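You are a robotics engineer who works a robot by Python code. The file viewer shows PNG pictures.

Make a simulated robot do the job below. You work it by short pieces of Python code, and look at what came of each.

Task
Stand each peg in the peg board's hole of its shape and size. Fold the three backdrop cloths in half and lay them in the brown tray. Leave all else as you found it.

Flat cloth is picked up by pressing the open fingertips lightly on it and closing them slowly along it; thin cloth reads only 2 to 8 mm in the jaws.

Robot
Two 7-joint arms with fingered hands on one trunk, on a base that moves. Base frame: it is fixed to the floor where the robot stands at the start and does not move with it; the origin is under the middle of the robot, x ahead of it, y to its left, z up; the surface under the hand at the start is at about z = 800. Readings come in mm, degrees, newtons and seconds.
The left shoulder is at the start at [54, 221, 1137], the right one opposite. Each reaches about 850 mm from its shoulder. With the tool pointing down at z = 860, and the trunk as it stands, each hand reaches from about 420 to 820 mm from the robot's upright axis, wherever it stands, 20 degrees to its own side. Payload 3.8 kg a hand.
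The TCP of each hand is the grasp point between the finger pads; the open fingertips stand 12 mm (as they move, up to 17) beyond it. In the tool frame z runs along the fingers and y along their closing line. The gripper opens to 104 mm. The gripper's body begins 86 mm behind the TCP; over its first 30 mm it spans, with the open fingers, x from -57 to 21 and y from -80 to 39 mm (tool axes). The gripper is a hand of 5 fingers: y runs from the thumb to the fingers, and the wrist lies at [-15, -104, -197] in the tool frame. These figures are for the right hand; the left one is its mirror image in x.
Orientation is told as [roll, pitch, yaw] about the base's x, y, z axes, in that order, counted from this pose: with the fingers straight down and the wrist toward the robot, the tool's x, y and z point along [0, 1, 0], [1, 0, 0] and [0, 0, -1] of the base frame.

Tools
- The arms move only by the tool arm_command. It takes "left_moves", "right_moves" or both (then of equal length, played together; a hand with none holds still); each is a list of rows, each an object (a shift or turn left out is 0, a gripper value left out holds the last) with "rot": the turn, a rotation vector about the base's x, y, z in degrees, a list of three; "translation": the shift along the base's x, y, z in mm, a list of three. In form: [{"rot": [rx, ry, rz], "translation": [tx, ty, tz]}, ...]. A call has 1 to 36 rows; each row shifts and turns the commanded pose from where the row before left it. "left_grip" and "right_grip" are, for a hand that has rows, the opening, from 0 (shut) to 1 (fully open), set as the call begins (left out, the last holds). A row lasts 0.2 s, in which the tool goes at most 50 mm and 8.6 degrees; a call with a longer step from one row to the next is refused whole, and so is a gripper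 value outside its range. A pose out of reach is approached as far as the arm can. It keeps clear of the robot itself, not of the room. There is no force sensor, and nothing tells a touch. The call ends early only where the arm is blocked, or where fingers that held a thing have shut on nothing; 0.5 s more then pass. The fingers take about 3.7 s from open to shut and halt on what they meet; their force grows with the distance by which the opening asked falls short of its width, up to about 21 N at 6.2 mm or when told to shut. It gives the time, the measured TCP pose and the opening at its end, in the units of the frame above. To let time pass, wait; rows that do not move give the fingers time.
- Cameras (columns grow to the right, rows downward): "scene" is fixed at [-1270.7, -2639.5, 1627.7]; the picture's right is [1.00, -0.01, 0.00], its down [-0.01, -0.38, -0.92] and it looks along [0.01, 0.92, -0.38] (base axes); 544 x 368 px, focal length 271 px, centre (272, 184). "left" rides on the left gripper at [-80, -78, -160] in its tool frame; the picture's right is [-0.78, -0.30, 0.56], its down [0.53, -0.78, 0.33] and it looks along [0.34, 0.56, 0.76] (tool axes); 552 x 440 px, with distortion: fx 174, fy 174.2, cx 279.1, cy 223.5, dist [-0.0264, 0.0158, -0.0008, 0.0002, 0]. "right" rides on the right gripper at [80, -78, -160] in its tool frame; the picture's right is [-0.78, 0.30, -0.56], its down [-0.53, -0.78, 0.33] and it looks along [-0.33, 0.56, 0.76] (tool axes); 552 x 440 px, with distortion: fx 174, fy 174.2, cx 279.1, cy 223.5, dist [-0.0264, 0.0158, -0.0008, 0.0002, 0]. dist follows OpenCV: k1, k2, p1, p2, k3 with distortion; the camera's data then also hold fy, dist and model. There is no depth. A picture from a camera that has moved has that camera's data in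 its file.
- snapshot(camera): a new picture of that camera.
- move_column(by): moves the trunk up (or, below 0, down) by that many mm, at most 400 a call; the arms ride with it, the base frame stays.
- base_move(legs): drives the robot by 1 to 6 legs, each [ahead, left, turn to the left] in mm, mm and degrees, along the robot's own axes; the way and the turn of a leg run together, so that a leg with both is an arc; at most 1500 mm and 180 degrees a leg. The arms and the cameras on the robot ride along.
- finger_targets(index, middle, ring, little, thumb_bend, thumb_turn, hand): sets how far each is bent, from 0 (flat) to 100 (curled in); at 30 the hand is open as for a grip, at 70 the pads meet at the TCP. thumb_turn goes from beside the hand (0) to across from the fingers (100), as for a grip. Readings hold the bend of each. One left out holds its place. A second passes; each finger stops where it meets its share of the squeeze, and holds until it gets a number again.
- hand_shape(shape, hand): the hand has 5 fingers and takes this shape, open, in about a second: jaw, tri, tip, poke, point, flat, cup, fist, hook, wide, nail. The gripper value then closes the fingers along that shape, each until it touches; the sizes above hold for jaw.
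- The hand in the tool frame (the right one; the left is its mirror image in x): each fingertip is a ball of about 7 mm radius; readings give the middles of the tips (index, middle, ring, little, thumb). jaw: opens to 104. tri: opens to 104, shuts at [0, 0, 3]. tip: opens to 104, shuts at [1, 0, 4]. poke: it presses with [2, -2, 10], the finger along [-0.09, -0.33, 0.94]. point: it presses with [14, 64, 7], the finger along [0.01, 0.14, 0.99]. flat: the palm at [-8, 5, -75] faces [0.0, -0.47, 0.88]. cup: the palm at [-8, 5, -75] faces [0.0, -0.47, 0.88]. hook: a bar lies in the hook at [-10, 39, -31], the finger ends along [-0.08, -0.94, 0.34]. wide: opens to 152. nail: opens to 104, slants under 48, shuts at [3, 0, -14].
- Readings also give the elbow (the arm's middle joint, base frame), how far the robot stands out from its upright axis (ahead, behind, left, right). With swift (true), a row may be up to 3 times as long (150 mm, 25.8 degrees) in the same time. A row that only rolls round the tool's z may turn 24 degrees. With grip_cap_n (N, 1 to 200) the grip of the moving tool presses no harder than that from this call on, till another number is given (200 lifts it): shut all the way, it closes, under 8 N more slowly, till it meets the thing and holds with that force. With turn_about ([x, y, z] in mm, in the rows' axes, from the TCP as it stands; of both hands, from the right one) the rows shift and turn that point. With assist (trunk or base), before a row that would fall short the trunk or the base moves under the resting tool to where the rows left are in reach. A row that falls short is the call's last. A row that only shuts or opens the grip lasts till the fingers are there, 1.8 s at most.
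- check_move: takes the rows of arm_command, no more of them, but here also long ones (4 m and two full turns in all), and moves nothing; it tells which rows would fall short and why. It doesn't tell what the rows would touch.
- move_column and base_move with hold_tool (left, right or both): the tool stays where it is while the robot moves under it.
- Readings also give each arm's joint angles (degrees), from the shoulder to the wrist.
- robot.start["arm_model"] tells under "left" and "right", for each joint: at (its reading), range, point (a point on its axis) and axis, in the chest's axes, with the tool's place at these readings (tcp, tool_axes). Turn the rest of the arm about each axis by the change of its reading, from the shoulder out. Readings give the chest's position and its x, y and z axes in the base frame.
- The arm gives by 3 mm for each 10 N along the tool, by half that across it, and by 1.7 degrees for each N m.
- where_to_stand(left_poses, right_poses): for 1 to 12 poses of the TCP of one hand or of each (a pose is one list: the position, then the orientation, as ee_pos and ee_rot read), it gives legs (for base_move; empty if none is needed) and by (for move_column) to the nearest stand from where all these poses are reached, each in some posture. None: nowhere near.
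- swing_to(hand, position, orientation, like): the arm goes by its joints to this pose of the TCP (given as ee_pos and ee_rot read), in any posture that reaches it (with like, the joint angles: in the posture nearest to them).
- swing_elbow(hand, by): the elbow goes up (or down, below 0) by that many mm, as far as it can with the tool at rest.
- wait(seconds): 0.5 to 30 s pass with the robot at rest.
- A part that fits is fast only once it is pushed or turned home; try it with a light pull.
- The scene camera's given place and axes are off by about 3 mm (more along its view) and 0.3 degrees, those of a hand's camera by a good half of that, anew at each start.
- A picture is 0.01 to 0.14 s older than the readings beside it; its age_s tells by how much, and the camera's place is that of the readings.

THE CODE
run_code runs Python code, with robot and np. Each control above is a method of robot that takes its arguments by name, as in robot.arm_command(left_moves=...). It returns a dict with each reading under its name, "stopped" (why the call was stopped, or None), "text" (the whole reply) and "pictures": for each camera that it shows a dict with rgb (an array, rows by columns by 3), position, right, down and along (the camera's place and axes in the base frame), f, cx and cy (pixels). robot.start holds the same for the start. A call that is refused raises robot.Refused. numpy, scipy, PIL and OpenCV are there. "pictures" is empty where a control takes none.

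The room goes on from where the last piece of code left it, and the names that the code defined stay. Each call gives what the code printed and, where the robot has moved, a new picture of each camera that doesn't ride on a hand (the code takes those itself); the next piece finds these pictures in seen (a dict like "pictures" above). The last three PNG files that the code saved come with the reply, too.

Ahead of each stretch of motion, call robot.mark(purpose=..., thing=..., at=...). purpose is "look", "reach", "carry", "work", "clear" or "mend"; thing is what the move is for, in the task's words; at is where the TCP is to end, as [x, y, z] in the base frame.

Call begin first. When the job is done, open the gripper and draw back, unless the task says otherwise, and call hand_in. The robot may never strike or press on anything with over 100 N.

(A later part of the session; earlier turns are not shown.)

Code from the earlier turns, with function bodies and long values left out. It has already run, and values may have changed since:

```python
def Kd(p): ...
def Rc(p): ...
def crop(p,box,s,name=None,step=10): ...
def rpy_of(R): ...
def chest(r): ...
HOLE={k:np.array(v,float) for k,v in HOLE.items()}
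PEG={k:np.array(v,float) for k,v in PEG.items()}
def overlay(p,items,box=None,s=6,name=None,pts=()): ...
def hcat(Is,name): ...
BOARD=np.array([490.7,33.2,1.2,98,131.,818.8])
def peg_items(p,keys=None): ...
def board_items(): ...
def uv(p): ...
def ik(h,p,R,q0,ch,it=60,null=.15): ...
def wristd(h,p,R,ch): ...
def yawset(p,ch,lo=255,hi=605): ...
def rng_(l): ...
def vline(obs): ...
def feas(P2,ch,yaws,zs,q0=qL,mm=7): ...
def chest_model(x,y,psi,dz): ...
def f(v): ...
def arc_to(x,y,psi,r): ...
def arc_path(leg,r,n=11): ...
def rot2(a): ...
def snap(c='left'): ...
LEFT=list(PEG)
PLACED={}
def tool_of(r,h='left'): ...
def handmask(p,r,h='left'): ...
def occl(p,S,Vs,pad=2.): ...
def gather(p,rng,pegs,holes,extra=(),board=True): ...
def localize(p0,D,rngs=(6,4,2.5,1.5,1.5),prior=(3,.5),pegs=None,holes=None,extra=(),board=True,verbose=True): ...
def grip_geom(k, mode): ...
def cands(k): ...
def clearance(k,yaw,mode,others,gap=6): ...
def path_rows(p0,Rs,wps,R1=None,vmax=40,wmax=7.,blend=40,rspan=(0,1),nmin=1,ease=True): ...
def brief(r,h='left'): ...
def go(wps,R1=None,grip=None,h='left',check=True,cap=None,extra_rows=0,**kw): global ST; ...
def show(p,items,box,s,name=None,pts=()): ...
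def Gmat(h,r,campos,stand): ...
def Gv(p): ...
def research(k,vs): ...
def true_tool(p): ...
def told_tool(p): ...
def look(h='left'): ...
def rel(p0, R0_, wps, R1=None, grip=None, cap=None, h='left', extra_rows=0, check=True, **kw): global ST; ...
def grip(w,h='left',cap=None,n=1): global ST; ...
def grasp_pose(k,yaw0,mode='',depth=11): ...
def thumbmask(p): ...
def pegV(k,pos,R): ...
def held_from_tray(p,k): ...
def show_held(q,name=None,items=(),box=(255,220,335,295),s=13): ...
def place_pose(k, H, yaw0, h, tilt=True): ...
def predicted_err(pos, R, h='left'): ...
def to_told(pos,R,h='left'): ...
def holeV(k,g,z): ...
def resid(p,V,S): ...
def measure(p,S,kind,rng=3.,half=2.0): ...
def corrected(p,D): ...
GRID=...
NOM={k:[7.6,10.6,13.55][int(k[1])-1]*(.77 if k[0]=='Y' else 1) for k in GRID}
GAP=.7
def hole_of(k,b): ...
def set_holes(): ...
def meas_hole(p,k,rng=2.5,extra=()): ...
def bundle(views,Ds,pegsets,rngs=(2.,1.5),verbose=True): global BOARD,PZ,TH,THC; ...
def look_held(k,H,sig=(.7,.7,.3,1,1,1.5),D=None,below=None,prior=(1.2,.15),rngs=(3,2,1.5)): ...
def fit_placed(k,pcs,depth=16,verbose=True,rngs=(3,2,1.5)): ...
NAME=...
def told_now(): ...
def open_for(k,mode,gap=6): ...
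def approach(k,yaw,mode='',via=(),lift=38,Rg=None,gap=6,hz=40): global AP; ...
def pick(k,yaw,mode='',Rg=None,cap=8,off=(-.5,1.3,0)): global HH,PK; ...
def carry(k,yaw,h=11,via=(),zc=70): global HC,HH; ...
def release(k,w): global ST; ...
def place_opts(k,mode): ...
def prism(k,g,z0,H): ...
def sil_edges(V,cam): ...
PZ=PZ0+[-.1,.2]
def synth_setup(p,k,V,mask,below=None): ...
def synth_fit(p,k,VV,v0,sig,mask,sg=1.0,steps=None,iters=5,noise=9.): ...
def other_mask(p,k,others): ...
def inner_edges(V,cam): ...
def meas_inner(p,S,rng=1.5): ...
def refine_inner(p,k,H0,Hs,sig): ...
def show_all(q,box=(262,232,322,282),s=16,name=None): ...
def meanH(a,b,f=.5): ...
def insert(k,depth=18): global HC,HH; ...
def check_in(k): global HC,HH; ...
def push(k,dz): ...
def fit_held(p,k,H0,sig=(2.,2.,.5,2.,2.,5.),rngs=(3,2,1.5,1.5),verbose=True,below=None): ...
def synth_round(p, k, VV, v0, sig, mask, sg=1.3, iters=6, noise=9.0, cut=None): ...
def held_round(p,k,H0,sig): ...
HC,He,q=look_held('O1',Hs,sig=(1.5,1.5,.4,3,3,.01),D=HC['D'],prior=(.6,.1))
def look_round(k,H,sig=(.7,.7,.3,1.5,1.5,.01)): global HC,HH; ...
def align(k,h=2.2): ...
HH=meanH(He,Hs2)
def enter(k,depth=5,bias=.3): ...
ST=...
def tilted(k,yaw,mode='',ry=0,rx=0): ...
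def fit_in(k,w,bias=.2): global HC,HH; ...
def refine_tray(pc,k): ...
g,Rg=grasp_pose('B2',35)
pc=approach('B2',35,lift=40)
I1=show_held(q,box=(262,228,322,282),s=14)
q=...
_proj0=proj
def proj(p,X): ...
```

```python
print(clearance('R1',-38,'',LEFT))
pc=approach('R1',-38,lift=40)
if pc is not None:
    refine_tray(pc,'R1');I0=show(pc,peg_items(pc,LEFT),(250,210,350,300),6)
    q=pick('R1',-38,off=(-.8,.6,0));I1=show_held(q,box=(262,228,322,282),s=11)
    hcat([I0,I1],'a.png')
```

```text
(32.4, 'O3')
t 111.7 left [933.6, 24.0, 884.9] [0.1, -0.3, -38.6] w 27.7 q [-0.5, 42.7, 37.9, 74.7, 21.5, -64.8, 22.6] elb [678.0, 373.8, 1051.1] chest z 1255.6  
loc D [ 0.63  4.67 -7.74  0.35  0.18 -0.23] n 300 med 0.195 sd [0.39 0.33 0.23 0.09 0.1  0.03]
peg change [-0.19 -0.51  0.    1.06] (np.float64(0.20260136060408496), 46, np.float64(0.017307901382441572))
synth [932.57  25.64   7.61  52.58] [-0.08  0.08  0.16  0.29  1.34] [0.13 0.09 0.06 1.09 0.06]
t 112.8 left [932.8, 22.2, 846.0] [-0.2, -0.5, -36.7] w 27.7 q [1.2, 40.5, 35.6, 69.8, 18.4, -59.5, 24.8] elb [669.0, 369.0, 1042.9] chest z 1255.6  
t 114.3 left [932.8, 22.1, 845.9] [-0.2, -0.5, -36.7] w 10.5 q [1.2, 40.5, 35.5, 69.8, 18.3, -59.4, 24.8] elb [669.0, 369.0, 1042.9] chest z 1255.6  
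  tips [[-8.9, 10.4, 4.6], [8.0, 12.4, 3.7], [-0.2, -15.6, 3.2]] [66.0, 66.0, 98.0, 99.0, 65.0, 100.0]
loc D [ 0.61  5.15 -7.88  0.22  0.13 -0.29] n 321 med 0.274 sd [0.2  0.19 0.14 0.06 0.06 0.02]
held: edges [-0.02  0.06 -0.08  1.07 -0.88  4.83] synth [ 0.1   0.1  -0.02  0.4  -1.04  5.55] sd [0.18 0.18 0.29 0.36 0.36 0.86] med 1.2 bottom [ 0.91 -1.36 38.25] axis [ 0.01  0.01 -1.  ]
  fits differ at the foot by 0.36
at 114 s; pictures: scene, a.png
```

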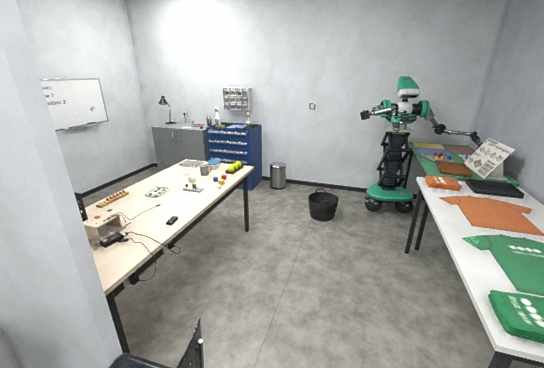

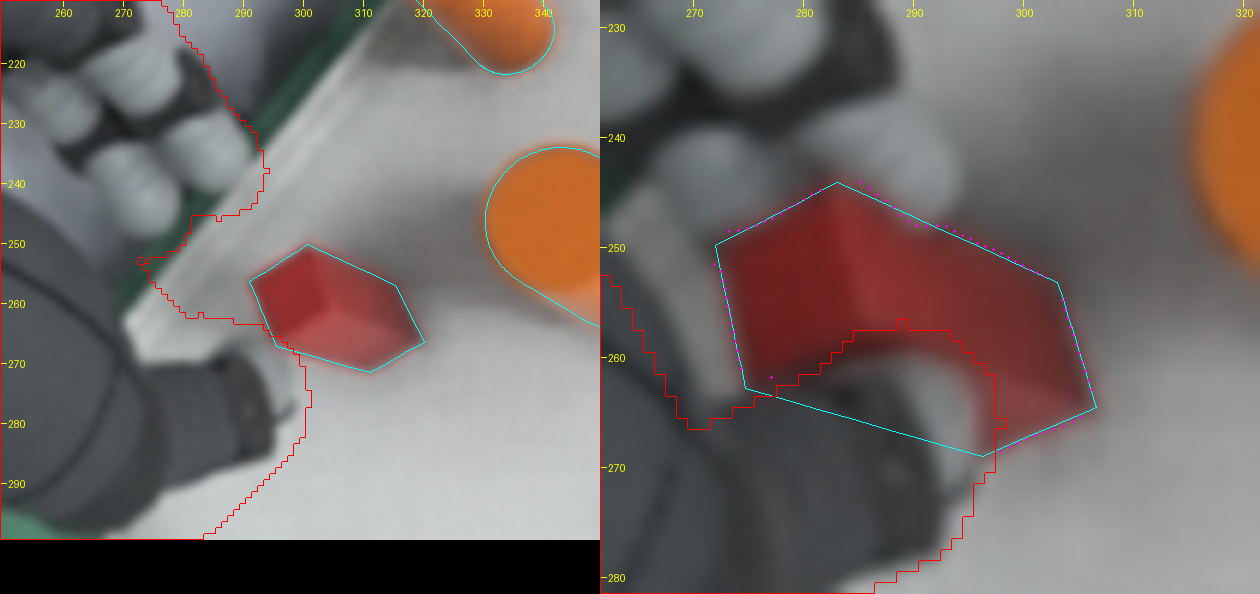

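```python
q=carry('R1',-89,h=12)
if q is not None:show_held(q,'a.png',box=(262,228,322,282),s=14,items=board_items())
```

```text
to [419.27  59.22 873.04] [  0.76  -1.11 -83.24] elbow [588.51 438.12 986.39] margin 13.08350805281583
t 118.6 left [418.2, 57.1, 875.9] [0.9, -1.7, -83.0] w 10.1 q [-12.2, 21.3, -11.5, 131.2, -5.7, -79.9, 36.0] elb [575.2, 442.7, 981.0] chest z 1255.2  
loc D [ 1.08  3.39 -4.82  0.63  0.09 -0.12] n 202 med 0.23 sd [0.31 0.39 0.45 0.09 0.09 0.04]
held: edges [-0.35 -0.2   0.05  2.8  -0.05 -1.32] synth [-0.38 -0.44  0.15  3.05  0.11 -0.99] sd [0.19 0.21 0.36 0.33 0.23 0.69] med 2.3 bottom [ 0.53 -3.47 38.31] axis [ 0.01  0.07 -1.  ]
  fits differ at the foot by 0.38
foot - hole [-3.03  2.57 10.84] lean [ 0.28 -2.98] turn 1.3
at 119 s; pictures: scene, a.png
```

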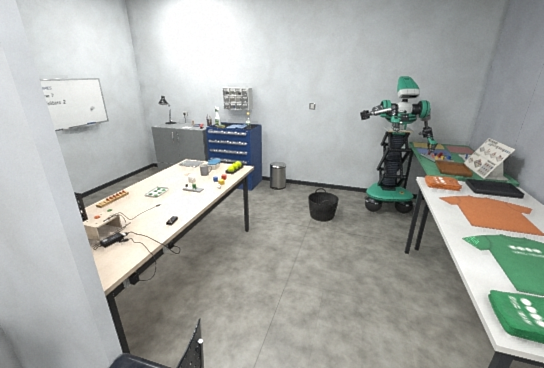

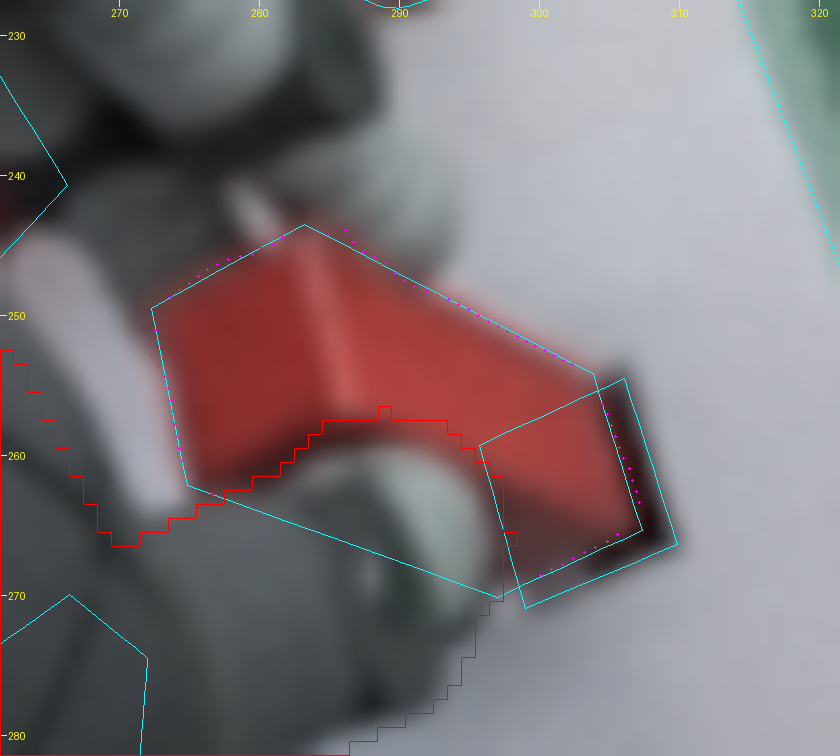

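```python
Mq=gather(HC,1.5,[],[k for k in HOLE if k not in PLACED],HC['extra'])
for V,S,a in Mq:print(len(V),V.mean(0)[:2],len(S['u']),'mean off',S['off'].mean().round(2),'abs',np.abs(S['off']).mean().round(2))
overlay(HC,board_items(),(180,150,400,440),5,'a.png',pts=[S for V,S,a in Mq])
```

```text
36 [547.69 127.67] 36 mean off 0.1 abs 0.35
6 [483.34 126.11] 14 mean off -0.05 abs 0.34
3 [418.99 124.54] 71 mean off -0.09 abs 0.5
4 [420.56  60.19] 4 mean off 0.36 abs 0.36
4 [485.69  29.58] 75 mean off 0.03 abs 0.08
at 119 s; pictures: a.png
```

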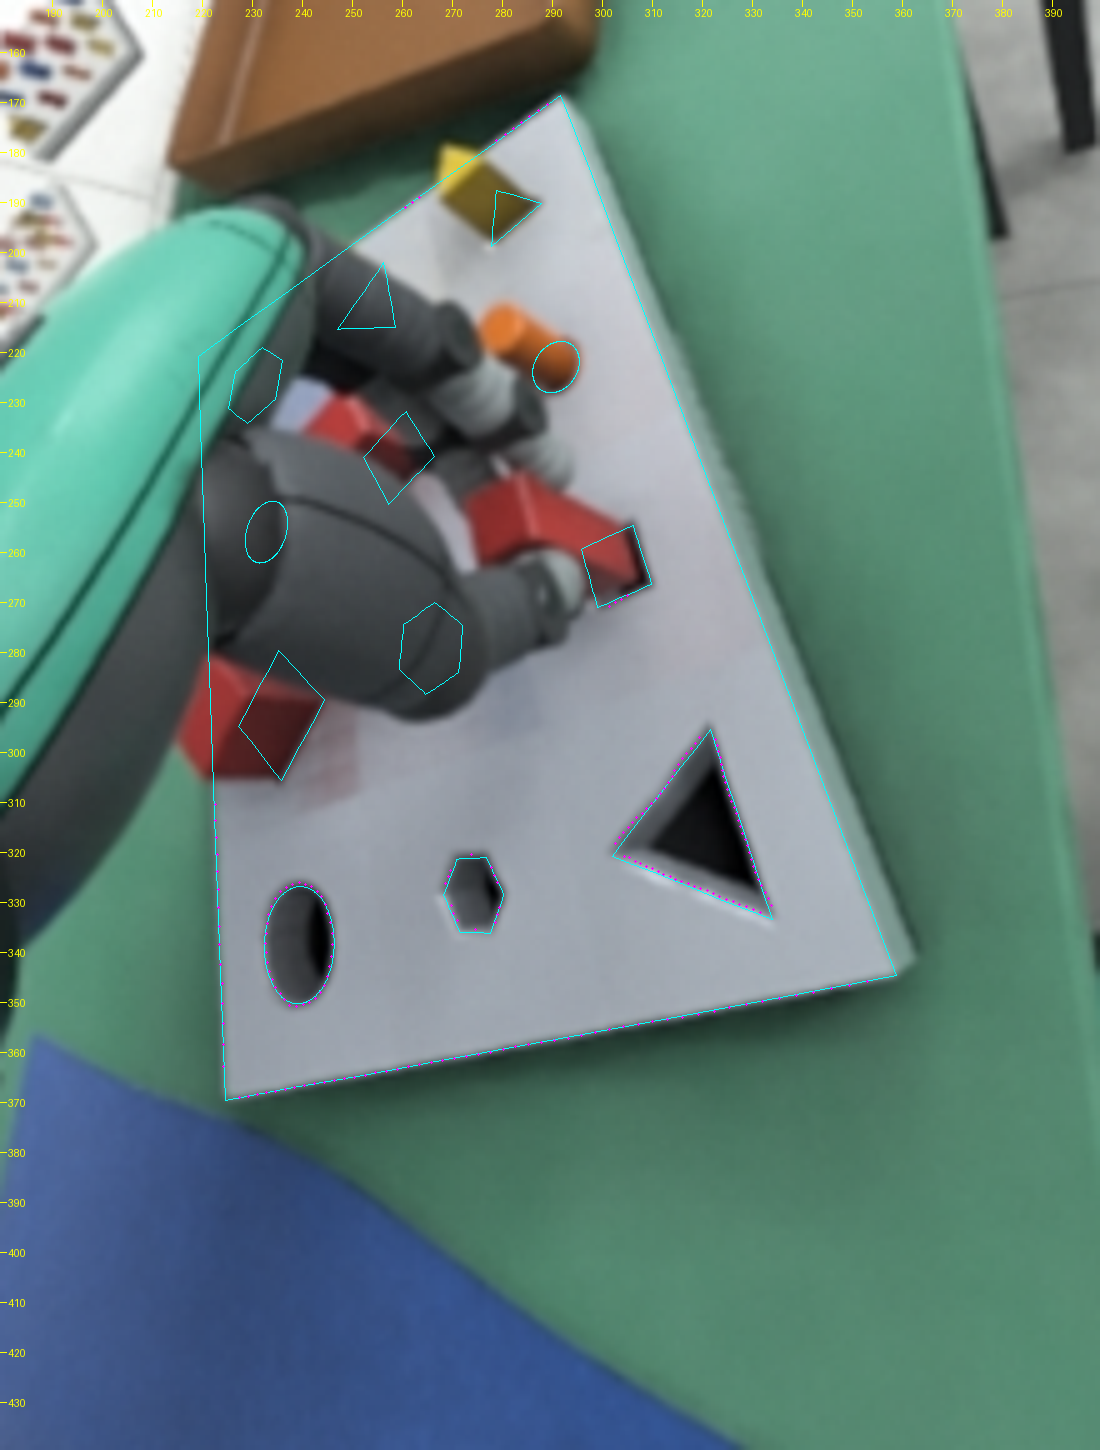

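```python
def hole_of(k,b):
    i,j,a=GRID[k];pit=(b[3]*2+b[4]*2)/7
    return np.r_[b[:2]+rot2(b[2])@(np.array([i,j])*pit+[-.25,-.3-.13*j]),NOM[k]+GAP,a+b[2]]
set_holes()
print(fit_in('R1',28))
```

```text
t 119.8 left [421.2, 56.5, 867.9] [0.5, -4.7, -84.4] w 10.1 q [-15.4, 22.4, -11.1, 131.1, -7.0, -73.7, 36.7] elb [582.9, 456.2, 985.9] chest z 1255.2  
loc D [ 0.63  3.15 -4.96  0.65  0.02 -0.1 ] n 200 med 0.142 sd [0.23 0.25 0.33 0.07 0.06 0.04]
held: edges [ 0.14 -0.12  0.06 -0.67  0.69 -0.73] synth [-0.02 -0.36  0.01 -0.32  0.84 -0.36] sd [0.15 0.17 0.28 0.33 0.23 0.64] med 1.9 bottom [ 0.88 -3.47 38.28] axis [-0.    0.06 -1.  ]
  fits differ at the foot by 0.42
foot - hole [0.41 0.33 2.87] lean [-0.6   0.44] turn 0.5
t 121.0 left [420.2, 56.0, 865.0] [0.5, -5.0, -84.5] w 10.5 q [-15.5, 22.3, -11.3, 130.5, -7.4, -72.7, 36.9] elb [582.1, 457.2, 986.0] chest z 1255.3  
loc D [ 0.37  3.15 -5.04  0.62 -0.05 -0.07] n 202 med 0.129 sd [0.25 0.34 0.46 0.09 0.09 0.04]
held: change [ 0.48 -0.58 -0.35 -1.99 -1.5  -0.05] sd [0.44 0.49 0.89 1.08 1.   1.2 ] n 49 med 0.118 bottom [ 0.68 -2.87 37.99] axis [ 0.03  0.03 -1.  ]
foot - hole [-0.65 -0.84 -0.19] lean [0.71 2.9 ] turn 0.4
hand short by 4.0
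False
at 121 s; pictures: scene, a.png
```

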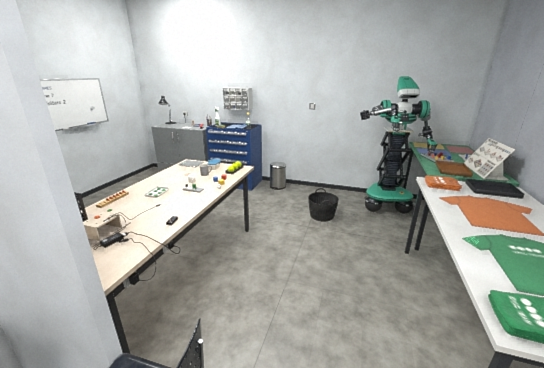

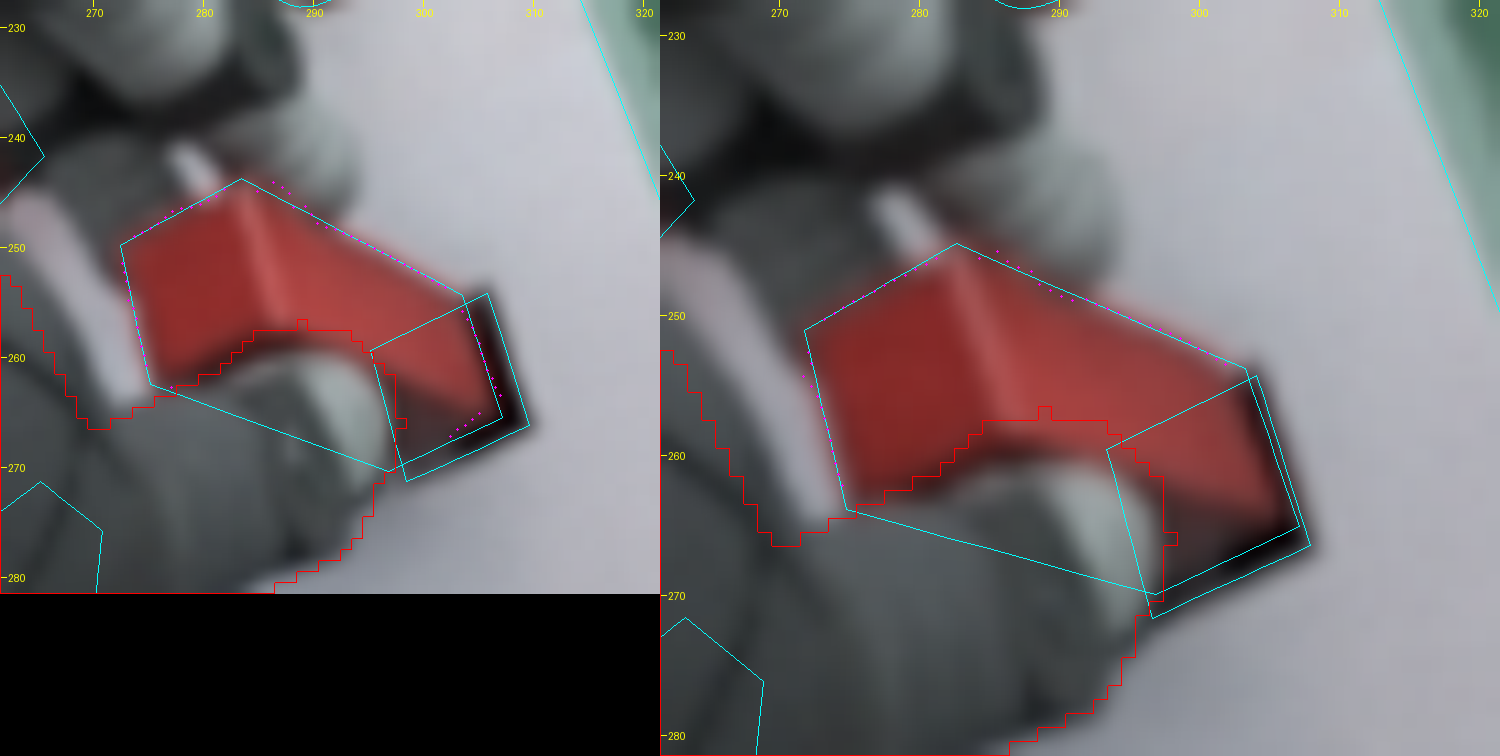

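```python
def foot_fit(k,h=.8):
    t,R=true_tool(HC);f=t+R@HH[0];H0=(HH[0]+R.T@np.array([0,0,BOARD[5]+h-f[2]]),HH[1])
    H,q=fit_held(HC,k,H0,sig=(2,2,.1,3,3,2 if k[0]!='O' else .01));d=t+R@H[0]-np.r_[HOLE[k][:2],BOARD[5]]
    print('foot-hole world',d,'tool',R.T@np.r_[d[:2],0],'lean',np.degrees((R@H[1])[:2,2]));return H,q,d
H_,q_,d_=foot_fit('R1')
hcat([show_held(q_,box=(285,245,318,278),s=26,items=board_items()),crop(q_,(285,245,318,278),26)],'a.png')
```

```text
held: edges [-0.09 -0.11  0.   -2.47  1.5  -0.75] synth [-0.35 -0.18  0.01 -2.16  2.02 -0.48] sd [0.1  0.13 0.1  0.38 0.25 0.73] med 1.9 bottom [ 1.31 -1.93 37.03] axis [-0.01 -0.01 -1.  ]
  fits differ at the foot by 0.23
foot-hole world [ 0.07 -1.76  0.86] tool [-0.09  1.75  0.13] lean [-1.23  5.06]
at 121 s; pictures: a.png
```

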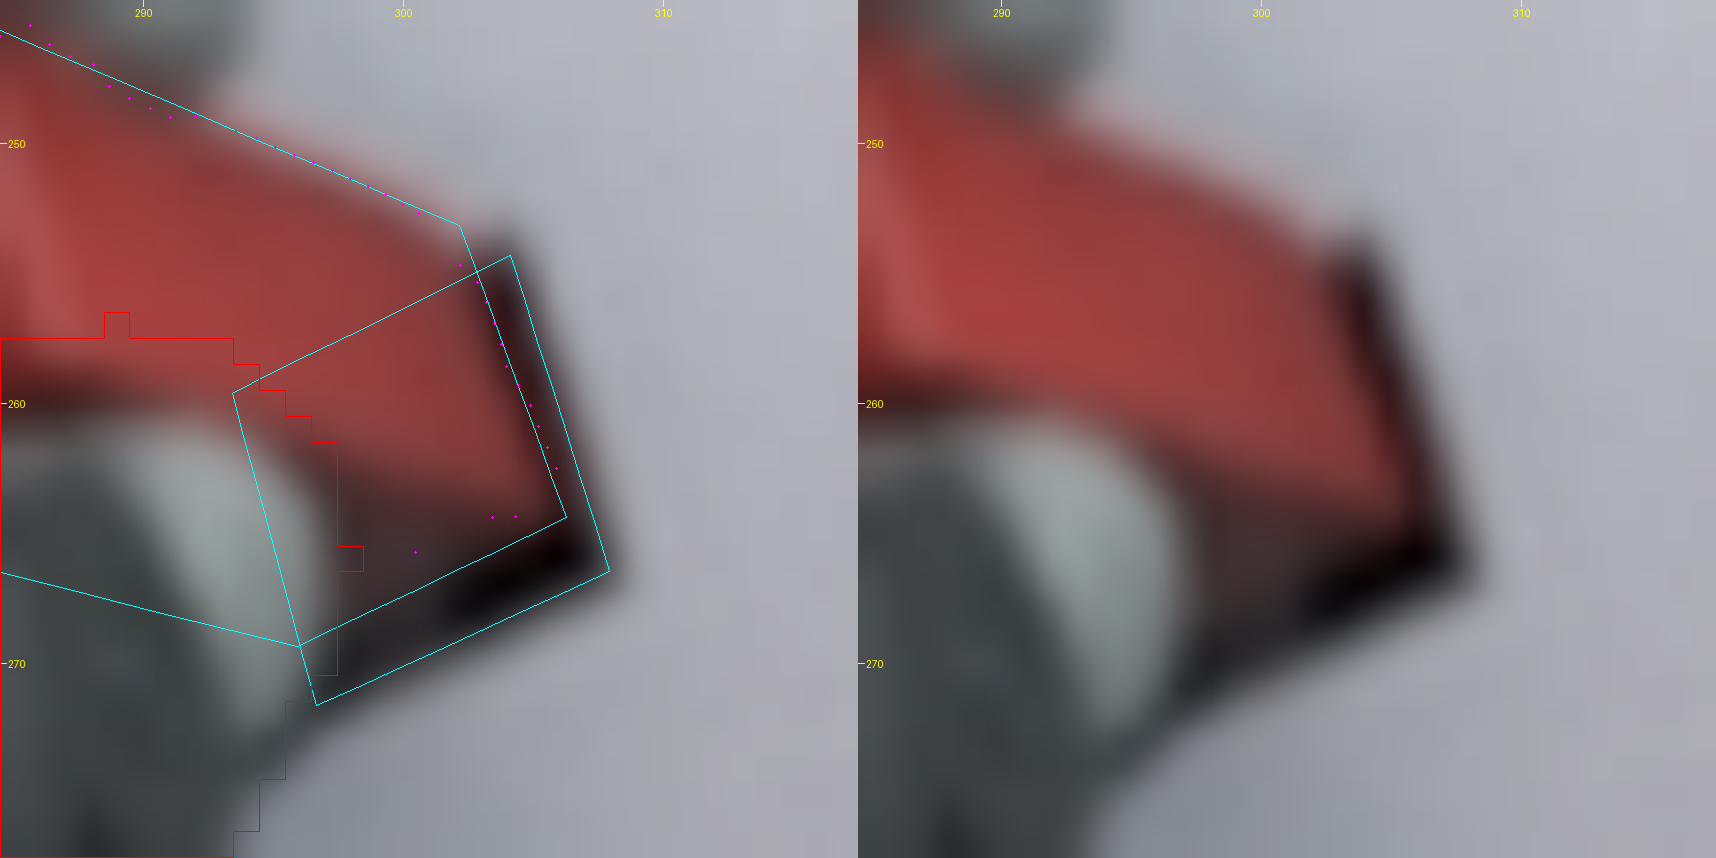

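```python
robot.mark(purpose='mend',thing=NAME['R1'],at=[420,58,845])
ST=robot.arm_command(left_moves=[{'translation':[0,.4,5]},{'translation':[0,.4,4.5]},{'translation':[0,0,0]}]);brief(ST)
HC,HH,q=look_held('R1',(np.array([.9,-3.,38.2]),HH[1]),sig=(1.5,1.5,.15,3,3,2),D=HC['D'],prior=(.5,.08))
hcat([show_held(q,box=(265,238,318,278),s=18,items=board_items()),crop(q,(265,238,318,278),18)],'a.png')
```

```text
t 122.0 left [420.0, 57.2, 870.0] [0.5, -4.7, -84.4] w 10.1 q [-15.3, 22.3, -11.1, 131.5, -7.1, -74.1, 36.6] elb [581.9, 455.9, 985.9] chest z 1255.5  
loc D [ 0.13  3.2  -5.09  0.63 -0.09 -0.1 ] n 198 med 0.137 sd [0.21 0.22 0.28 0.06 0.05 0.04]
held: edges [-0.51  0.97 -0.   -1.01 -0.41  0.18] synth [-0.68  0.85 -0.   -0.81 -0.03  2.  ] sd [0.11 0.13 0.15 0.35 0.24 0.75] med 2.4 bottom [ 0.22 -1.79 38.21] axis [ 0.03  0.01 -1.  ]
  fits differ at the foot by 0.24
foot - hole [-1.19 -0.64  5.11] lean [0.76 3.49] turn -0.6
at 122 s; pictures: scene, a.png
```

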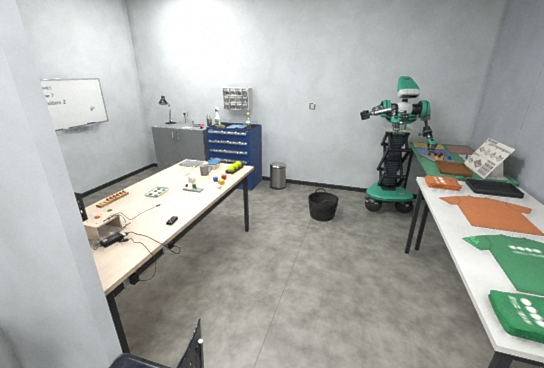

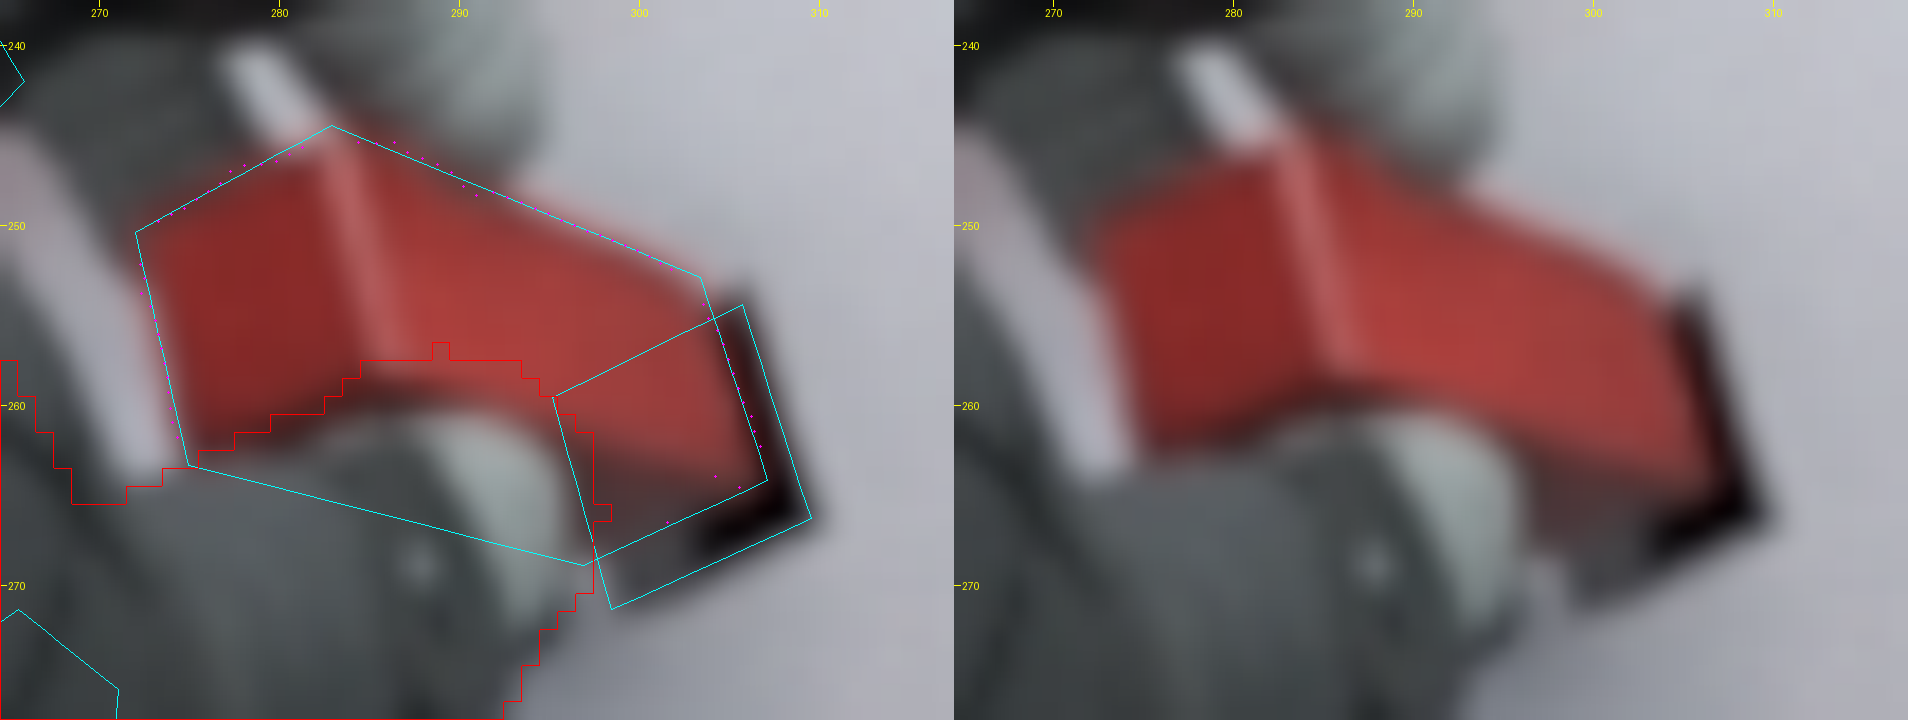

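```python
def align(k,h=2.5,bias=(0,0)):
    t,R=true_tool(HC);g,Rg=place_pose(k,HH,rpy_of(R)[2],h);b=Rg@np.r_[bias,0];b[2]=0
    rel(t,R,[g+b],Rg,nmin=3,vmax=6,wmax=4,extra_rows=1)
def enter(k,depth=4,bias=(-.2,-.5)):
    t,R=true_tool(HC);f=t+R@HH[0];h=f[2]-BOARD[5]
    d=np.r_[HOLE[k][:2]-f[:2],0]+R@np.r_[bias,0];d[2]=0;print('enter: shift',d)
    n=max(3,int(np.ceil((h+depth)/2.6)))
    rows=[{'translation':[float(d[0]),float(d[1]),-.4]},{'translation':[0,0,-.6]}]+[{'translation':[0,0,-float(h+depth-1)/n]}]*n
    globals()['ST']=robot.arm_command(left_moves=rows);brief(ST);t0=t
    q=check_in(k);q['short']=true_tool(HC)[0][2]-(t0[2]-h-depth);print('hand short by',round(q['short'],1));return q
def fit_in(k,w,bias=(-.1,-.45)):
    global HC,HH
    align(k,2.8,bias)
    if k[0]=='O':q=look_round(k,HH)
    else:HC,HH,q=look_held(k,HH,D=HC['D'],prior=(.6,.1))
    Is=[show_held(q,box=(262,228,322,282),s=11,items=board_items())]
    q=enter(k,4,bias)
    if q['short']<2.0:
        q=push(k,14)
        if q['depth']>14:Is.append(release(k,w))
        else:Is.append(show_held(q,s=10,items=board_items()))
    else:Is.append(show_held(q,box=(262,228,322,282),s=14,items=board_items()))
    hcat(Is,'a.png');return k in PLACED
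print(fit_in('R1',28,bias=(-.1,-.7)))
```

```text
t 122.9 left [421.2, 55.7, 867.8] [2.0, -1.4, -84.1] w 10.9 q [-12.1, 21.7, -11.8, 129.8, -5.7, -79.0, 35.1] elb [576.9, 442.0, 982.0] chest z 1255.5  
loc D [ 0.05  3.34 -5.29  0.59 -0.07 -0.12] n 199 med 0.139 sd [0.23 0.27 0.31 0.07 0.06 0.04]
held: edges [-0.07  0.12 -0.03  0.89 -0.12 -0.01] synth [-0.18  0.06  0.06  1.08  0.29  1.43] sd [0.16 0.17 0.28 0.34 0.24 0.69] med 2.1 bottom [ 0.18 -2.13 38.25] axis [ 0.03  0.03 -1.  ]
  fits differ at the foot by 0.22
foot - hole [0.31 0.56 2.78] lean [-0.41 -0.85] turn -0.8
enter: shift [-0.48  0.13  0.  ]
t 124.3 left [420.4, 56.2, 860.6] [2.0, -1.4, -84.1] w 10.1 q [-12.5, 21.6, -12.0, 129.0, -6.2, -77.7, 35.4] elb [577.2, 443.9, 981.9] chest z 1255.5  
loc D [-0.06  3.31 -5.45  0.58 -0.13 -0.08] n 200 med 0.143 sd [0.25 0.36 0.44 0.09 0.08 0.04]
held: change [-0.68  0.79 -0.54  0.62  0.97 -0.8 ] sd [0.43 0.5  0.89 1.13 0.99 1.23] n 42 med 0.122 bottom [-0.1  -1.54 37.67] axis [ 0.01  0.04 -1.  ]
foot - hole [-0.38  0.44 -3.8 ] lean [-1.32 -1.56] turn 0.0
hand short by -0.3
t 125.3 left [420.4, 55.6, 848.3] [2.0, -1.5, -84.1] w 10.1 q [-13.1, 21.4, -12.4, 127.2, -7.0, -75.4, 36.0] elb [576.0, 447.1, 981.7] chest z 1255.5  
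loc D [ 0.04  3.65 -5.69  0.51 -0.21 -0.12] n 206 med 0.121 sd [0.22 0.34 0.44 0.09 0.08 0.04]
held: change [ 0.46 -0.57  0.41 -0.65 -0.28 -0.25] sd [0.44 0.5  0.89 1.15 1.11 1.18] n 39 med 0.051 bottom [ 0.21 -1.79 38.09] axis [ 0.02  0.03 -1.  ]
foot - hole [  0.08   0.21 -16.63] lean [-1.17 -0.71] turn 0.3
t 126.4 left [420.3, 55.7, 847.8] [2.0, -1.4, -84.1] w 23.8 q [-13.1, 21.4, -12.4, 127.1, -7.0, -75.5, 36.0] elb [576.0, 447.1, 981.7] chest z 1255.5  
loc D [-0.13  4.04 -6.07  0.43 -0.26 -0.13] n 208 med 0.133 sd [0.21 0.32 0.42 0.09 0.08 0.04]
R1 depth 17.2 +- 1.0 off [0.03 0.04] rot [ 0.37 -0.17 -0.12] n 38 med 0.12
True
at 126 s; pictures: scene, a.png
```

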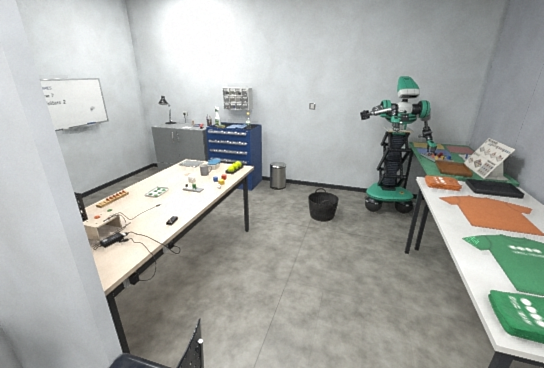

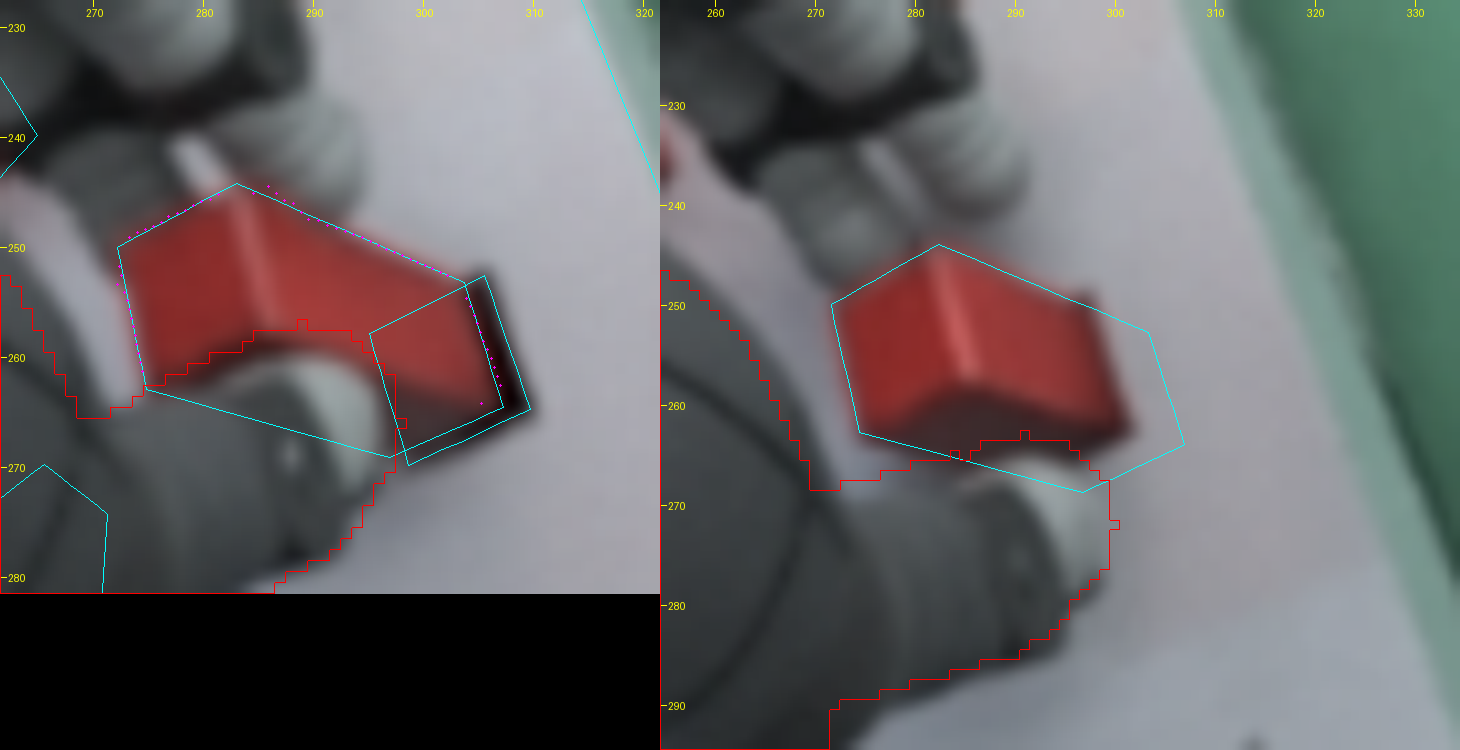

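```python
Rg=tilted('O2',-19,rx=-10);g=grasp_pose('O2',-19)[0]
print(clearance('O2',-19,'',LEFT),'knuckle u',uv(g+Rg@[0,52,-35]),'wrist u',uv(g+Rg@[15,-104,-197]),ik('left',g,Rg,ST['left_joint angles'],chest(ST))[1:])
pc=approach('O2',-19,Rg=Rg,lift=40,gap=5.5)
if pc is not None:
    show(pc,peg_items(pc,LEFT),(220,170,360,310),7,'a.png')
    s=snap('scene');crop(s,(430,115,500,175),12,'b.png')
```

```text
(14.0, 'O3') knuckle u [944.47 249.52] wrist u [762.79 265.47] (np.float64(2.424662805918174e-13), array([ 641.41,  289.31, 1051.22]), np.float64(51.74009481862412))
t 130.1 left [932.1, -54.1, 885.1] [-0.9, -10.1, -18.8] w 28.1 q [20.9, 38.7, 23.3, 61.7, -9.2, -62.8, 51.0] elb [647.0, 295.1, 1051.9] chest z 1255.5  
loc D [ 0.33  3.51 -7.83  0.48  0.11  0.04] n 209 med 0.285 sd [0.39 0.41 0.29 0.11 0.11 0.06]
peg change [ 0.48 -0.27  0.    0.  ] (np.float64(0.3838522990010219), 52, np.float64(0.046357417510649875))
at 130 s; pictures: scene, a.png, b.png
```

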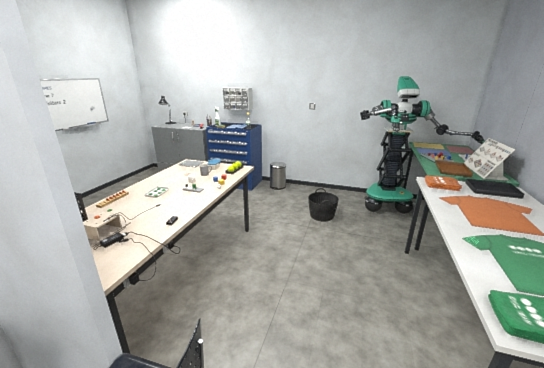

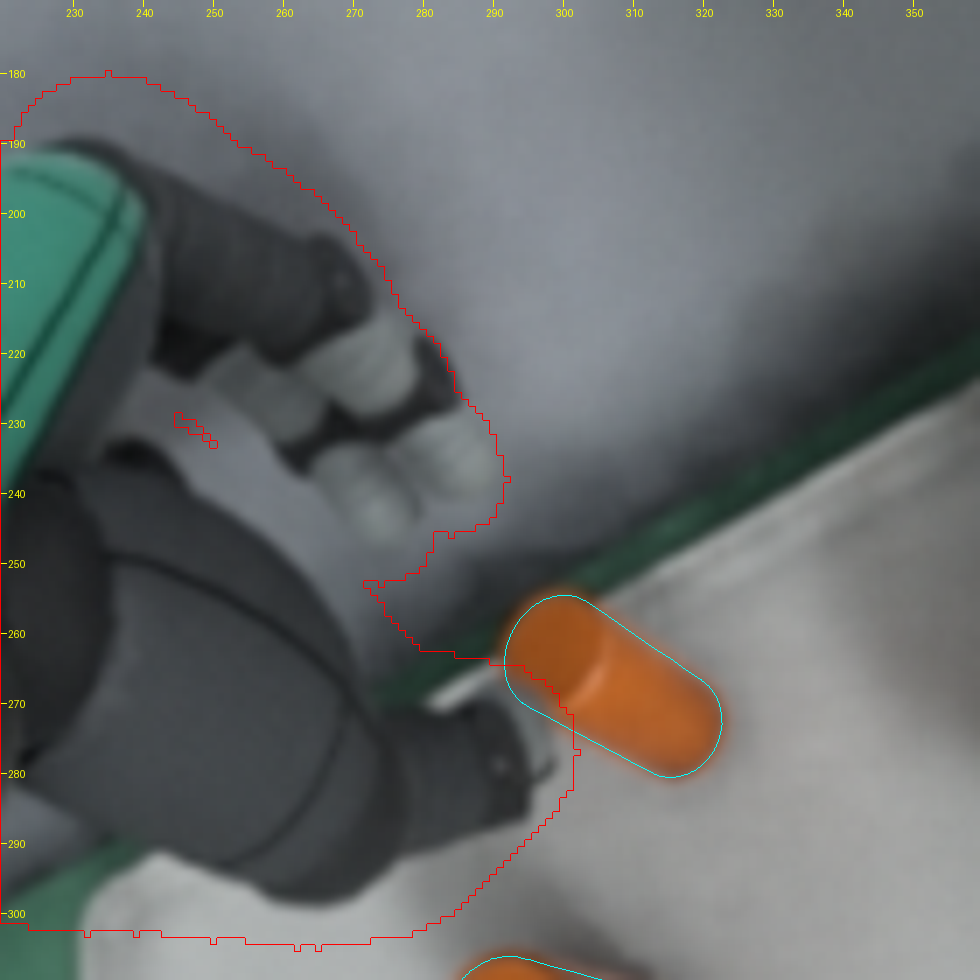

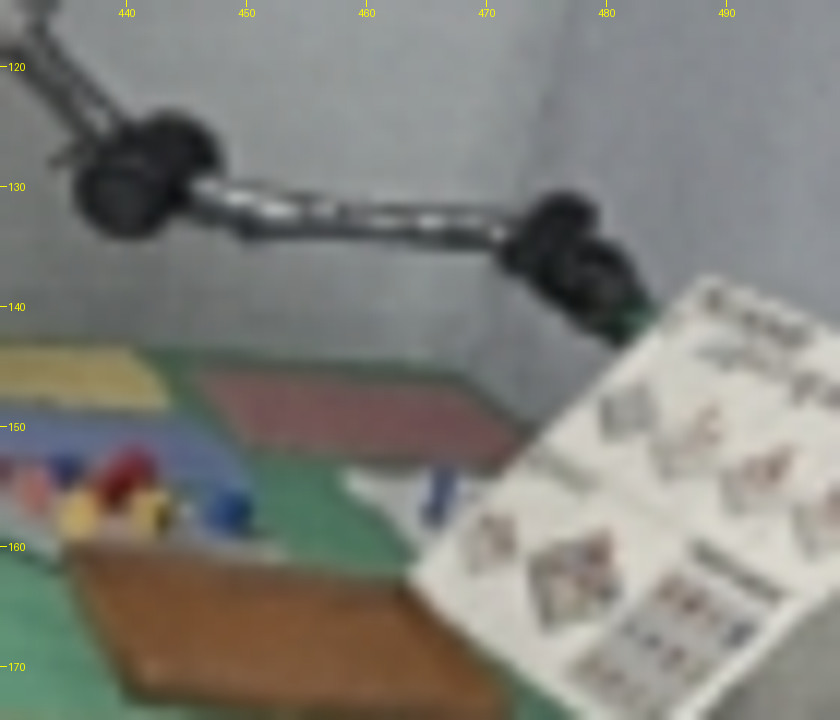

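```python
q=pick('O2',-19,Rg=Rg,off=(-.8,-.6,1.2));He=HH
Hs,_=held_round(PK,'O2',HH,(1,1,.3,2,2));HH=meanH(He,Hs);I1=show_held(q,box=(262,228,322,282),s=14)
if 10<ST['left_gripper_width']<22:
    q=carry('O2',-30,h=13)
    if q is not None:
        Hs,_=held_round(HC,'O2',HH,(1,1,.3,2,2));HH=meanH(HH,Hs)
        hcat([I1,show_held(q,box=(262,228,322,282),s=14,items=board_items())],'a.png')
else:I1.save('a.png')
```

```text
t 131.4 left [931.0, -54.8, 844.1] [-0.4, -10.0, -19.0] w 28.1 q [22.5, 37.4, 21.4, 54.3, -11.9, -56.7, 54.0] elb [641.1, 288.0, 1050.9] chest z 1255.5  
t 132.9 left [931.0, -54.6, 844.3] [-0.4, -10.0, -19.0] w 12.9 q [22.4, 37.4, 21.4, 54.4, -11.9, -56.8, 54.0] elb [641.1, 288.0, 1050.9] chest z 1255.5  
  tips [[-10.2, 12.4, 4.4], [8.2, 13.3, 4.4], [1.0, -16.7, 3.1]] [65.0, 65.0, 99.0, 100.0, 65.0, 100.0]
loc D [ 0.44  3.7  -7.69  0.45  0.11 -0.05] n 180 med 0.231 sd [0.2  0.2  0.19 0.07 0.07 0.05]
held: change [ 0.35  0.43 -0.06  0.39 -0.24  0.  ] sd [0.18 0.21 0.29 0.5  0.44 0.01] n 71 med 0.164 bottom [ 1.4  -5.19 37.29] axis [ 0.    0.18 -0.98]
round synth [-0.29 -0.26 -0.37 -1.44  0.08] sd [0.15 0.16 0.27 0.26 0.24] med 2.1 bottom [ 1.15 -4.76 37.04] axis [ 0.    0.15 -0.99] foot-hole [382.97 -51.49 -21.  ] lean [-0.94  0.49]
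to [548.85  -1.86 873.29] [  0.16  -9.45 -30.  ] elbow [480.95 392.44 961.4 ] margin 25.413952543265808
t 136.3 left [548.3, -2.4, 876.5] [0.0, -10.1, -29.6] w 10.9 q [1.5, 14.0, -6.0, 112.8, -31.8, -96.0, 68.8] elb [533.9, 381.9, 969.0] chest z 1255.8  
loc D [ 0.13  3.03 -5.81  0.54  0.26 -0.01] n 176 med 0.151 sd [0.31 0.37 0.18 0.08 0.08 0.03]
held: change [-0.52  0.01 -0.1   1.72  0.64  0.  ] sd [0.21 0.24 0.37 0.57 0.46 0.01] n 72 med 0.209 bottom [ 1.06 -5.78 36.92] axis [-0.01  0.19 -0.98]
foot - hole [-1.91  0.82 12.14] lean [ 0.91 -1.42] turn -1.8
round synth [-0.39 -0.66 -0.84 -0.89  0.67] sd [0.14 0.15 0.27 0.25 0.18] med 3.8 bottom [ 0.99 -6.02 36.15] axis [-0.02  0.18 -0.98] foot-hole [-2.27  0.94 12.85] lean [-0.18 -1.55]
at 136 s; pictures: scene, a.png
```

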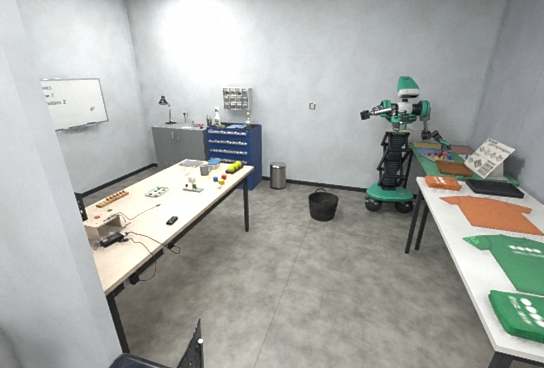

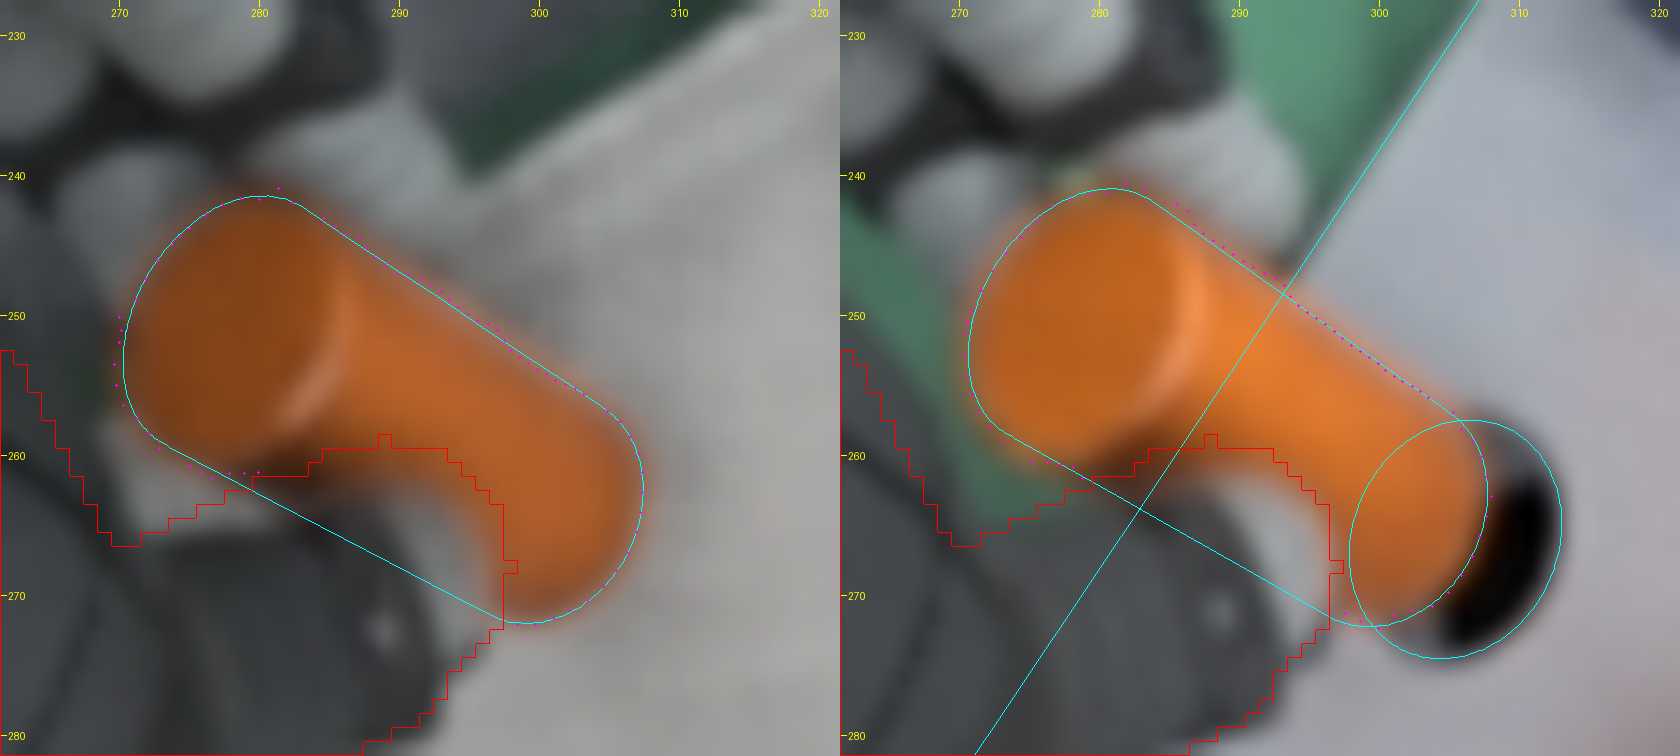

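```python
def set_z(H,z):
    c=np.array([-80,-78,-160.])+TH[7:10];d=H[0]-c;return c+d*(z-c[2])/d[2],H[1]
def look_round(k,H,sig=(.7,.7,.05,1.5,1.5,.01)):
    global HC,HH
    HC,He,q=look_held(k,H,sig=sig,D=HC['D'],prior=(.5,.08));Hs,_=held_round(HC,k,H,sig);HH=set_z(meanH(He,Hs),H[0][2]);t,R=true_tool(HC)
    q['V']=pegV(k,t+R@HH[0],R@HH[1]);print('=> foot-hole',t+R@HH[0]-np.r_[HOLE[k][:2],BOARD[5]],'lean',np.degrees((R@HH[1])[:2,2]));return q
HH=set_z(HH,37.25)
print(fit_in('O2',33,bias=(-.2,-.4)))
```

```text
t 137.2 left [549.2, -2.5, 867.1] [-1.2, -10.8, -29.6] w 10.9 q [0.0, 14.1, -6.0, 112.4, -32.2, -93.3, 70.6] elb [534.9, 389.0, 969.1] chest z 1255.8  
loc D [ 0.19  3.03 -5.94  0.56  0.26 -0.  ] n 156 med 0.115 sd [0.2  0.25 0.12 0.06 0.06 0.03]
held: change [ 0.12  0.27 -0.    0.34 -0.52 -0.  ] sd [0.12 0.14 0.05 0.5  0.42 0.01] n 72 med 0.162 bottom [ 1.19 -5.52 37.22] axis [-0.01  0.19 -0.98]
foot - hole [-0.55 -0.17  2.64] lean [0.93 0.11] turn -2.1
round synth [ 0.06 -0.02 -0.03  0.66 -0.76] sd [0.05 0.06 0.05 0.24 0.19] med 3.1 bottom [ 1.02 -5.96 37.16] axis [-0.    0.2  -0.98] foot-hole [-1.02 -0.1   2.62] lean [1.32 0.15]
=> foot-hole [-0.74 -0.13  2.58] lean [1.13 0.13]
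enter: shift [0.3  0.16 0.  ]
t 138.5 left [549.5, -2.5, 860.9] [-1.2, -10.7, -29.7] w 10.9 q [-0.3, 13.9, -6.0, 111.6, -32.2, -92.4, 71.2] elb [534.8, 390.9, 968.9] chest z 1255.8  
loc D [ 0.17  3.14 -5.92  0.58  0.26  0.02] n 152 med 0.12 sd [0.28 0.39 0.17 0.09 0.08 0.03]
held: change [-0.32 -0.19 -0.84 -0.41 -0.51  0.  ] sd [0.4  0.49 0.81 1.25 0.91 0.01] n 54 med 0.232 bottom [ 0.56 -5.72 36.44] axis [ 0.01  0.19 -0.98]
foot - hole [-1.08 -0.36 -2.79] lean [1.06 0.75] turn -2.3
hand short by 0.4
t 139.7 left [549.0, -2.9, 847.8] [-1.1, -11.0, -29.7] w 11.7 q [-0.7, 13.7, -6.4, 109.6, -33.0, -90.7, 72.6] elb [534.1, 392.9, 967.8] chest z 1255.8  
loc D [ 0.18  2.7  -5.73  0.58  0.33  0.06] n 141 med 0.112 sd [0.24 0.38 0.16 0.08 0.08 0.04]
held: change [-0.16 -0.29 -0.91 -0.31 -0.17  0.  ] sd [0.41 0.48 0.8  1.25 1.06 0.01] n 45 med 0.249 bottom [ 0.32 -5.86 35.56] axis [ 0.01  0.18 -0.98]
foot - hole [ -1.85  -0.92 -15.09] lean [0.59 1.03] turn -2.2
t 140.7 left [549.6, -3.2, 847.5] [-1.0, -11.1, -29.7] w 26.9 q [-0.6, 13.7, -6.4, 109.5, -33.1, -90.6, 72.7] elb [534.1, 392.9, 967.8] chest z 1255.8  
loc D [ 0.09  2.71 -5.93  0.61  0.24  0.04] n 139 med 0.118 sd [0.24 0.37 0.16 0.08 0.08 0.04]
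O2 depth 15.2 +- 0.7 off [-0.21 -0.27] rot [ 0.23 -0.75  0.69] n 51 med 0.17
True
at 141 s; pictures: scene, a.png
```

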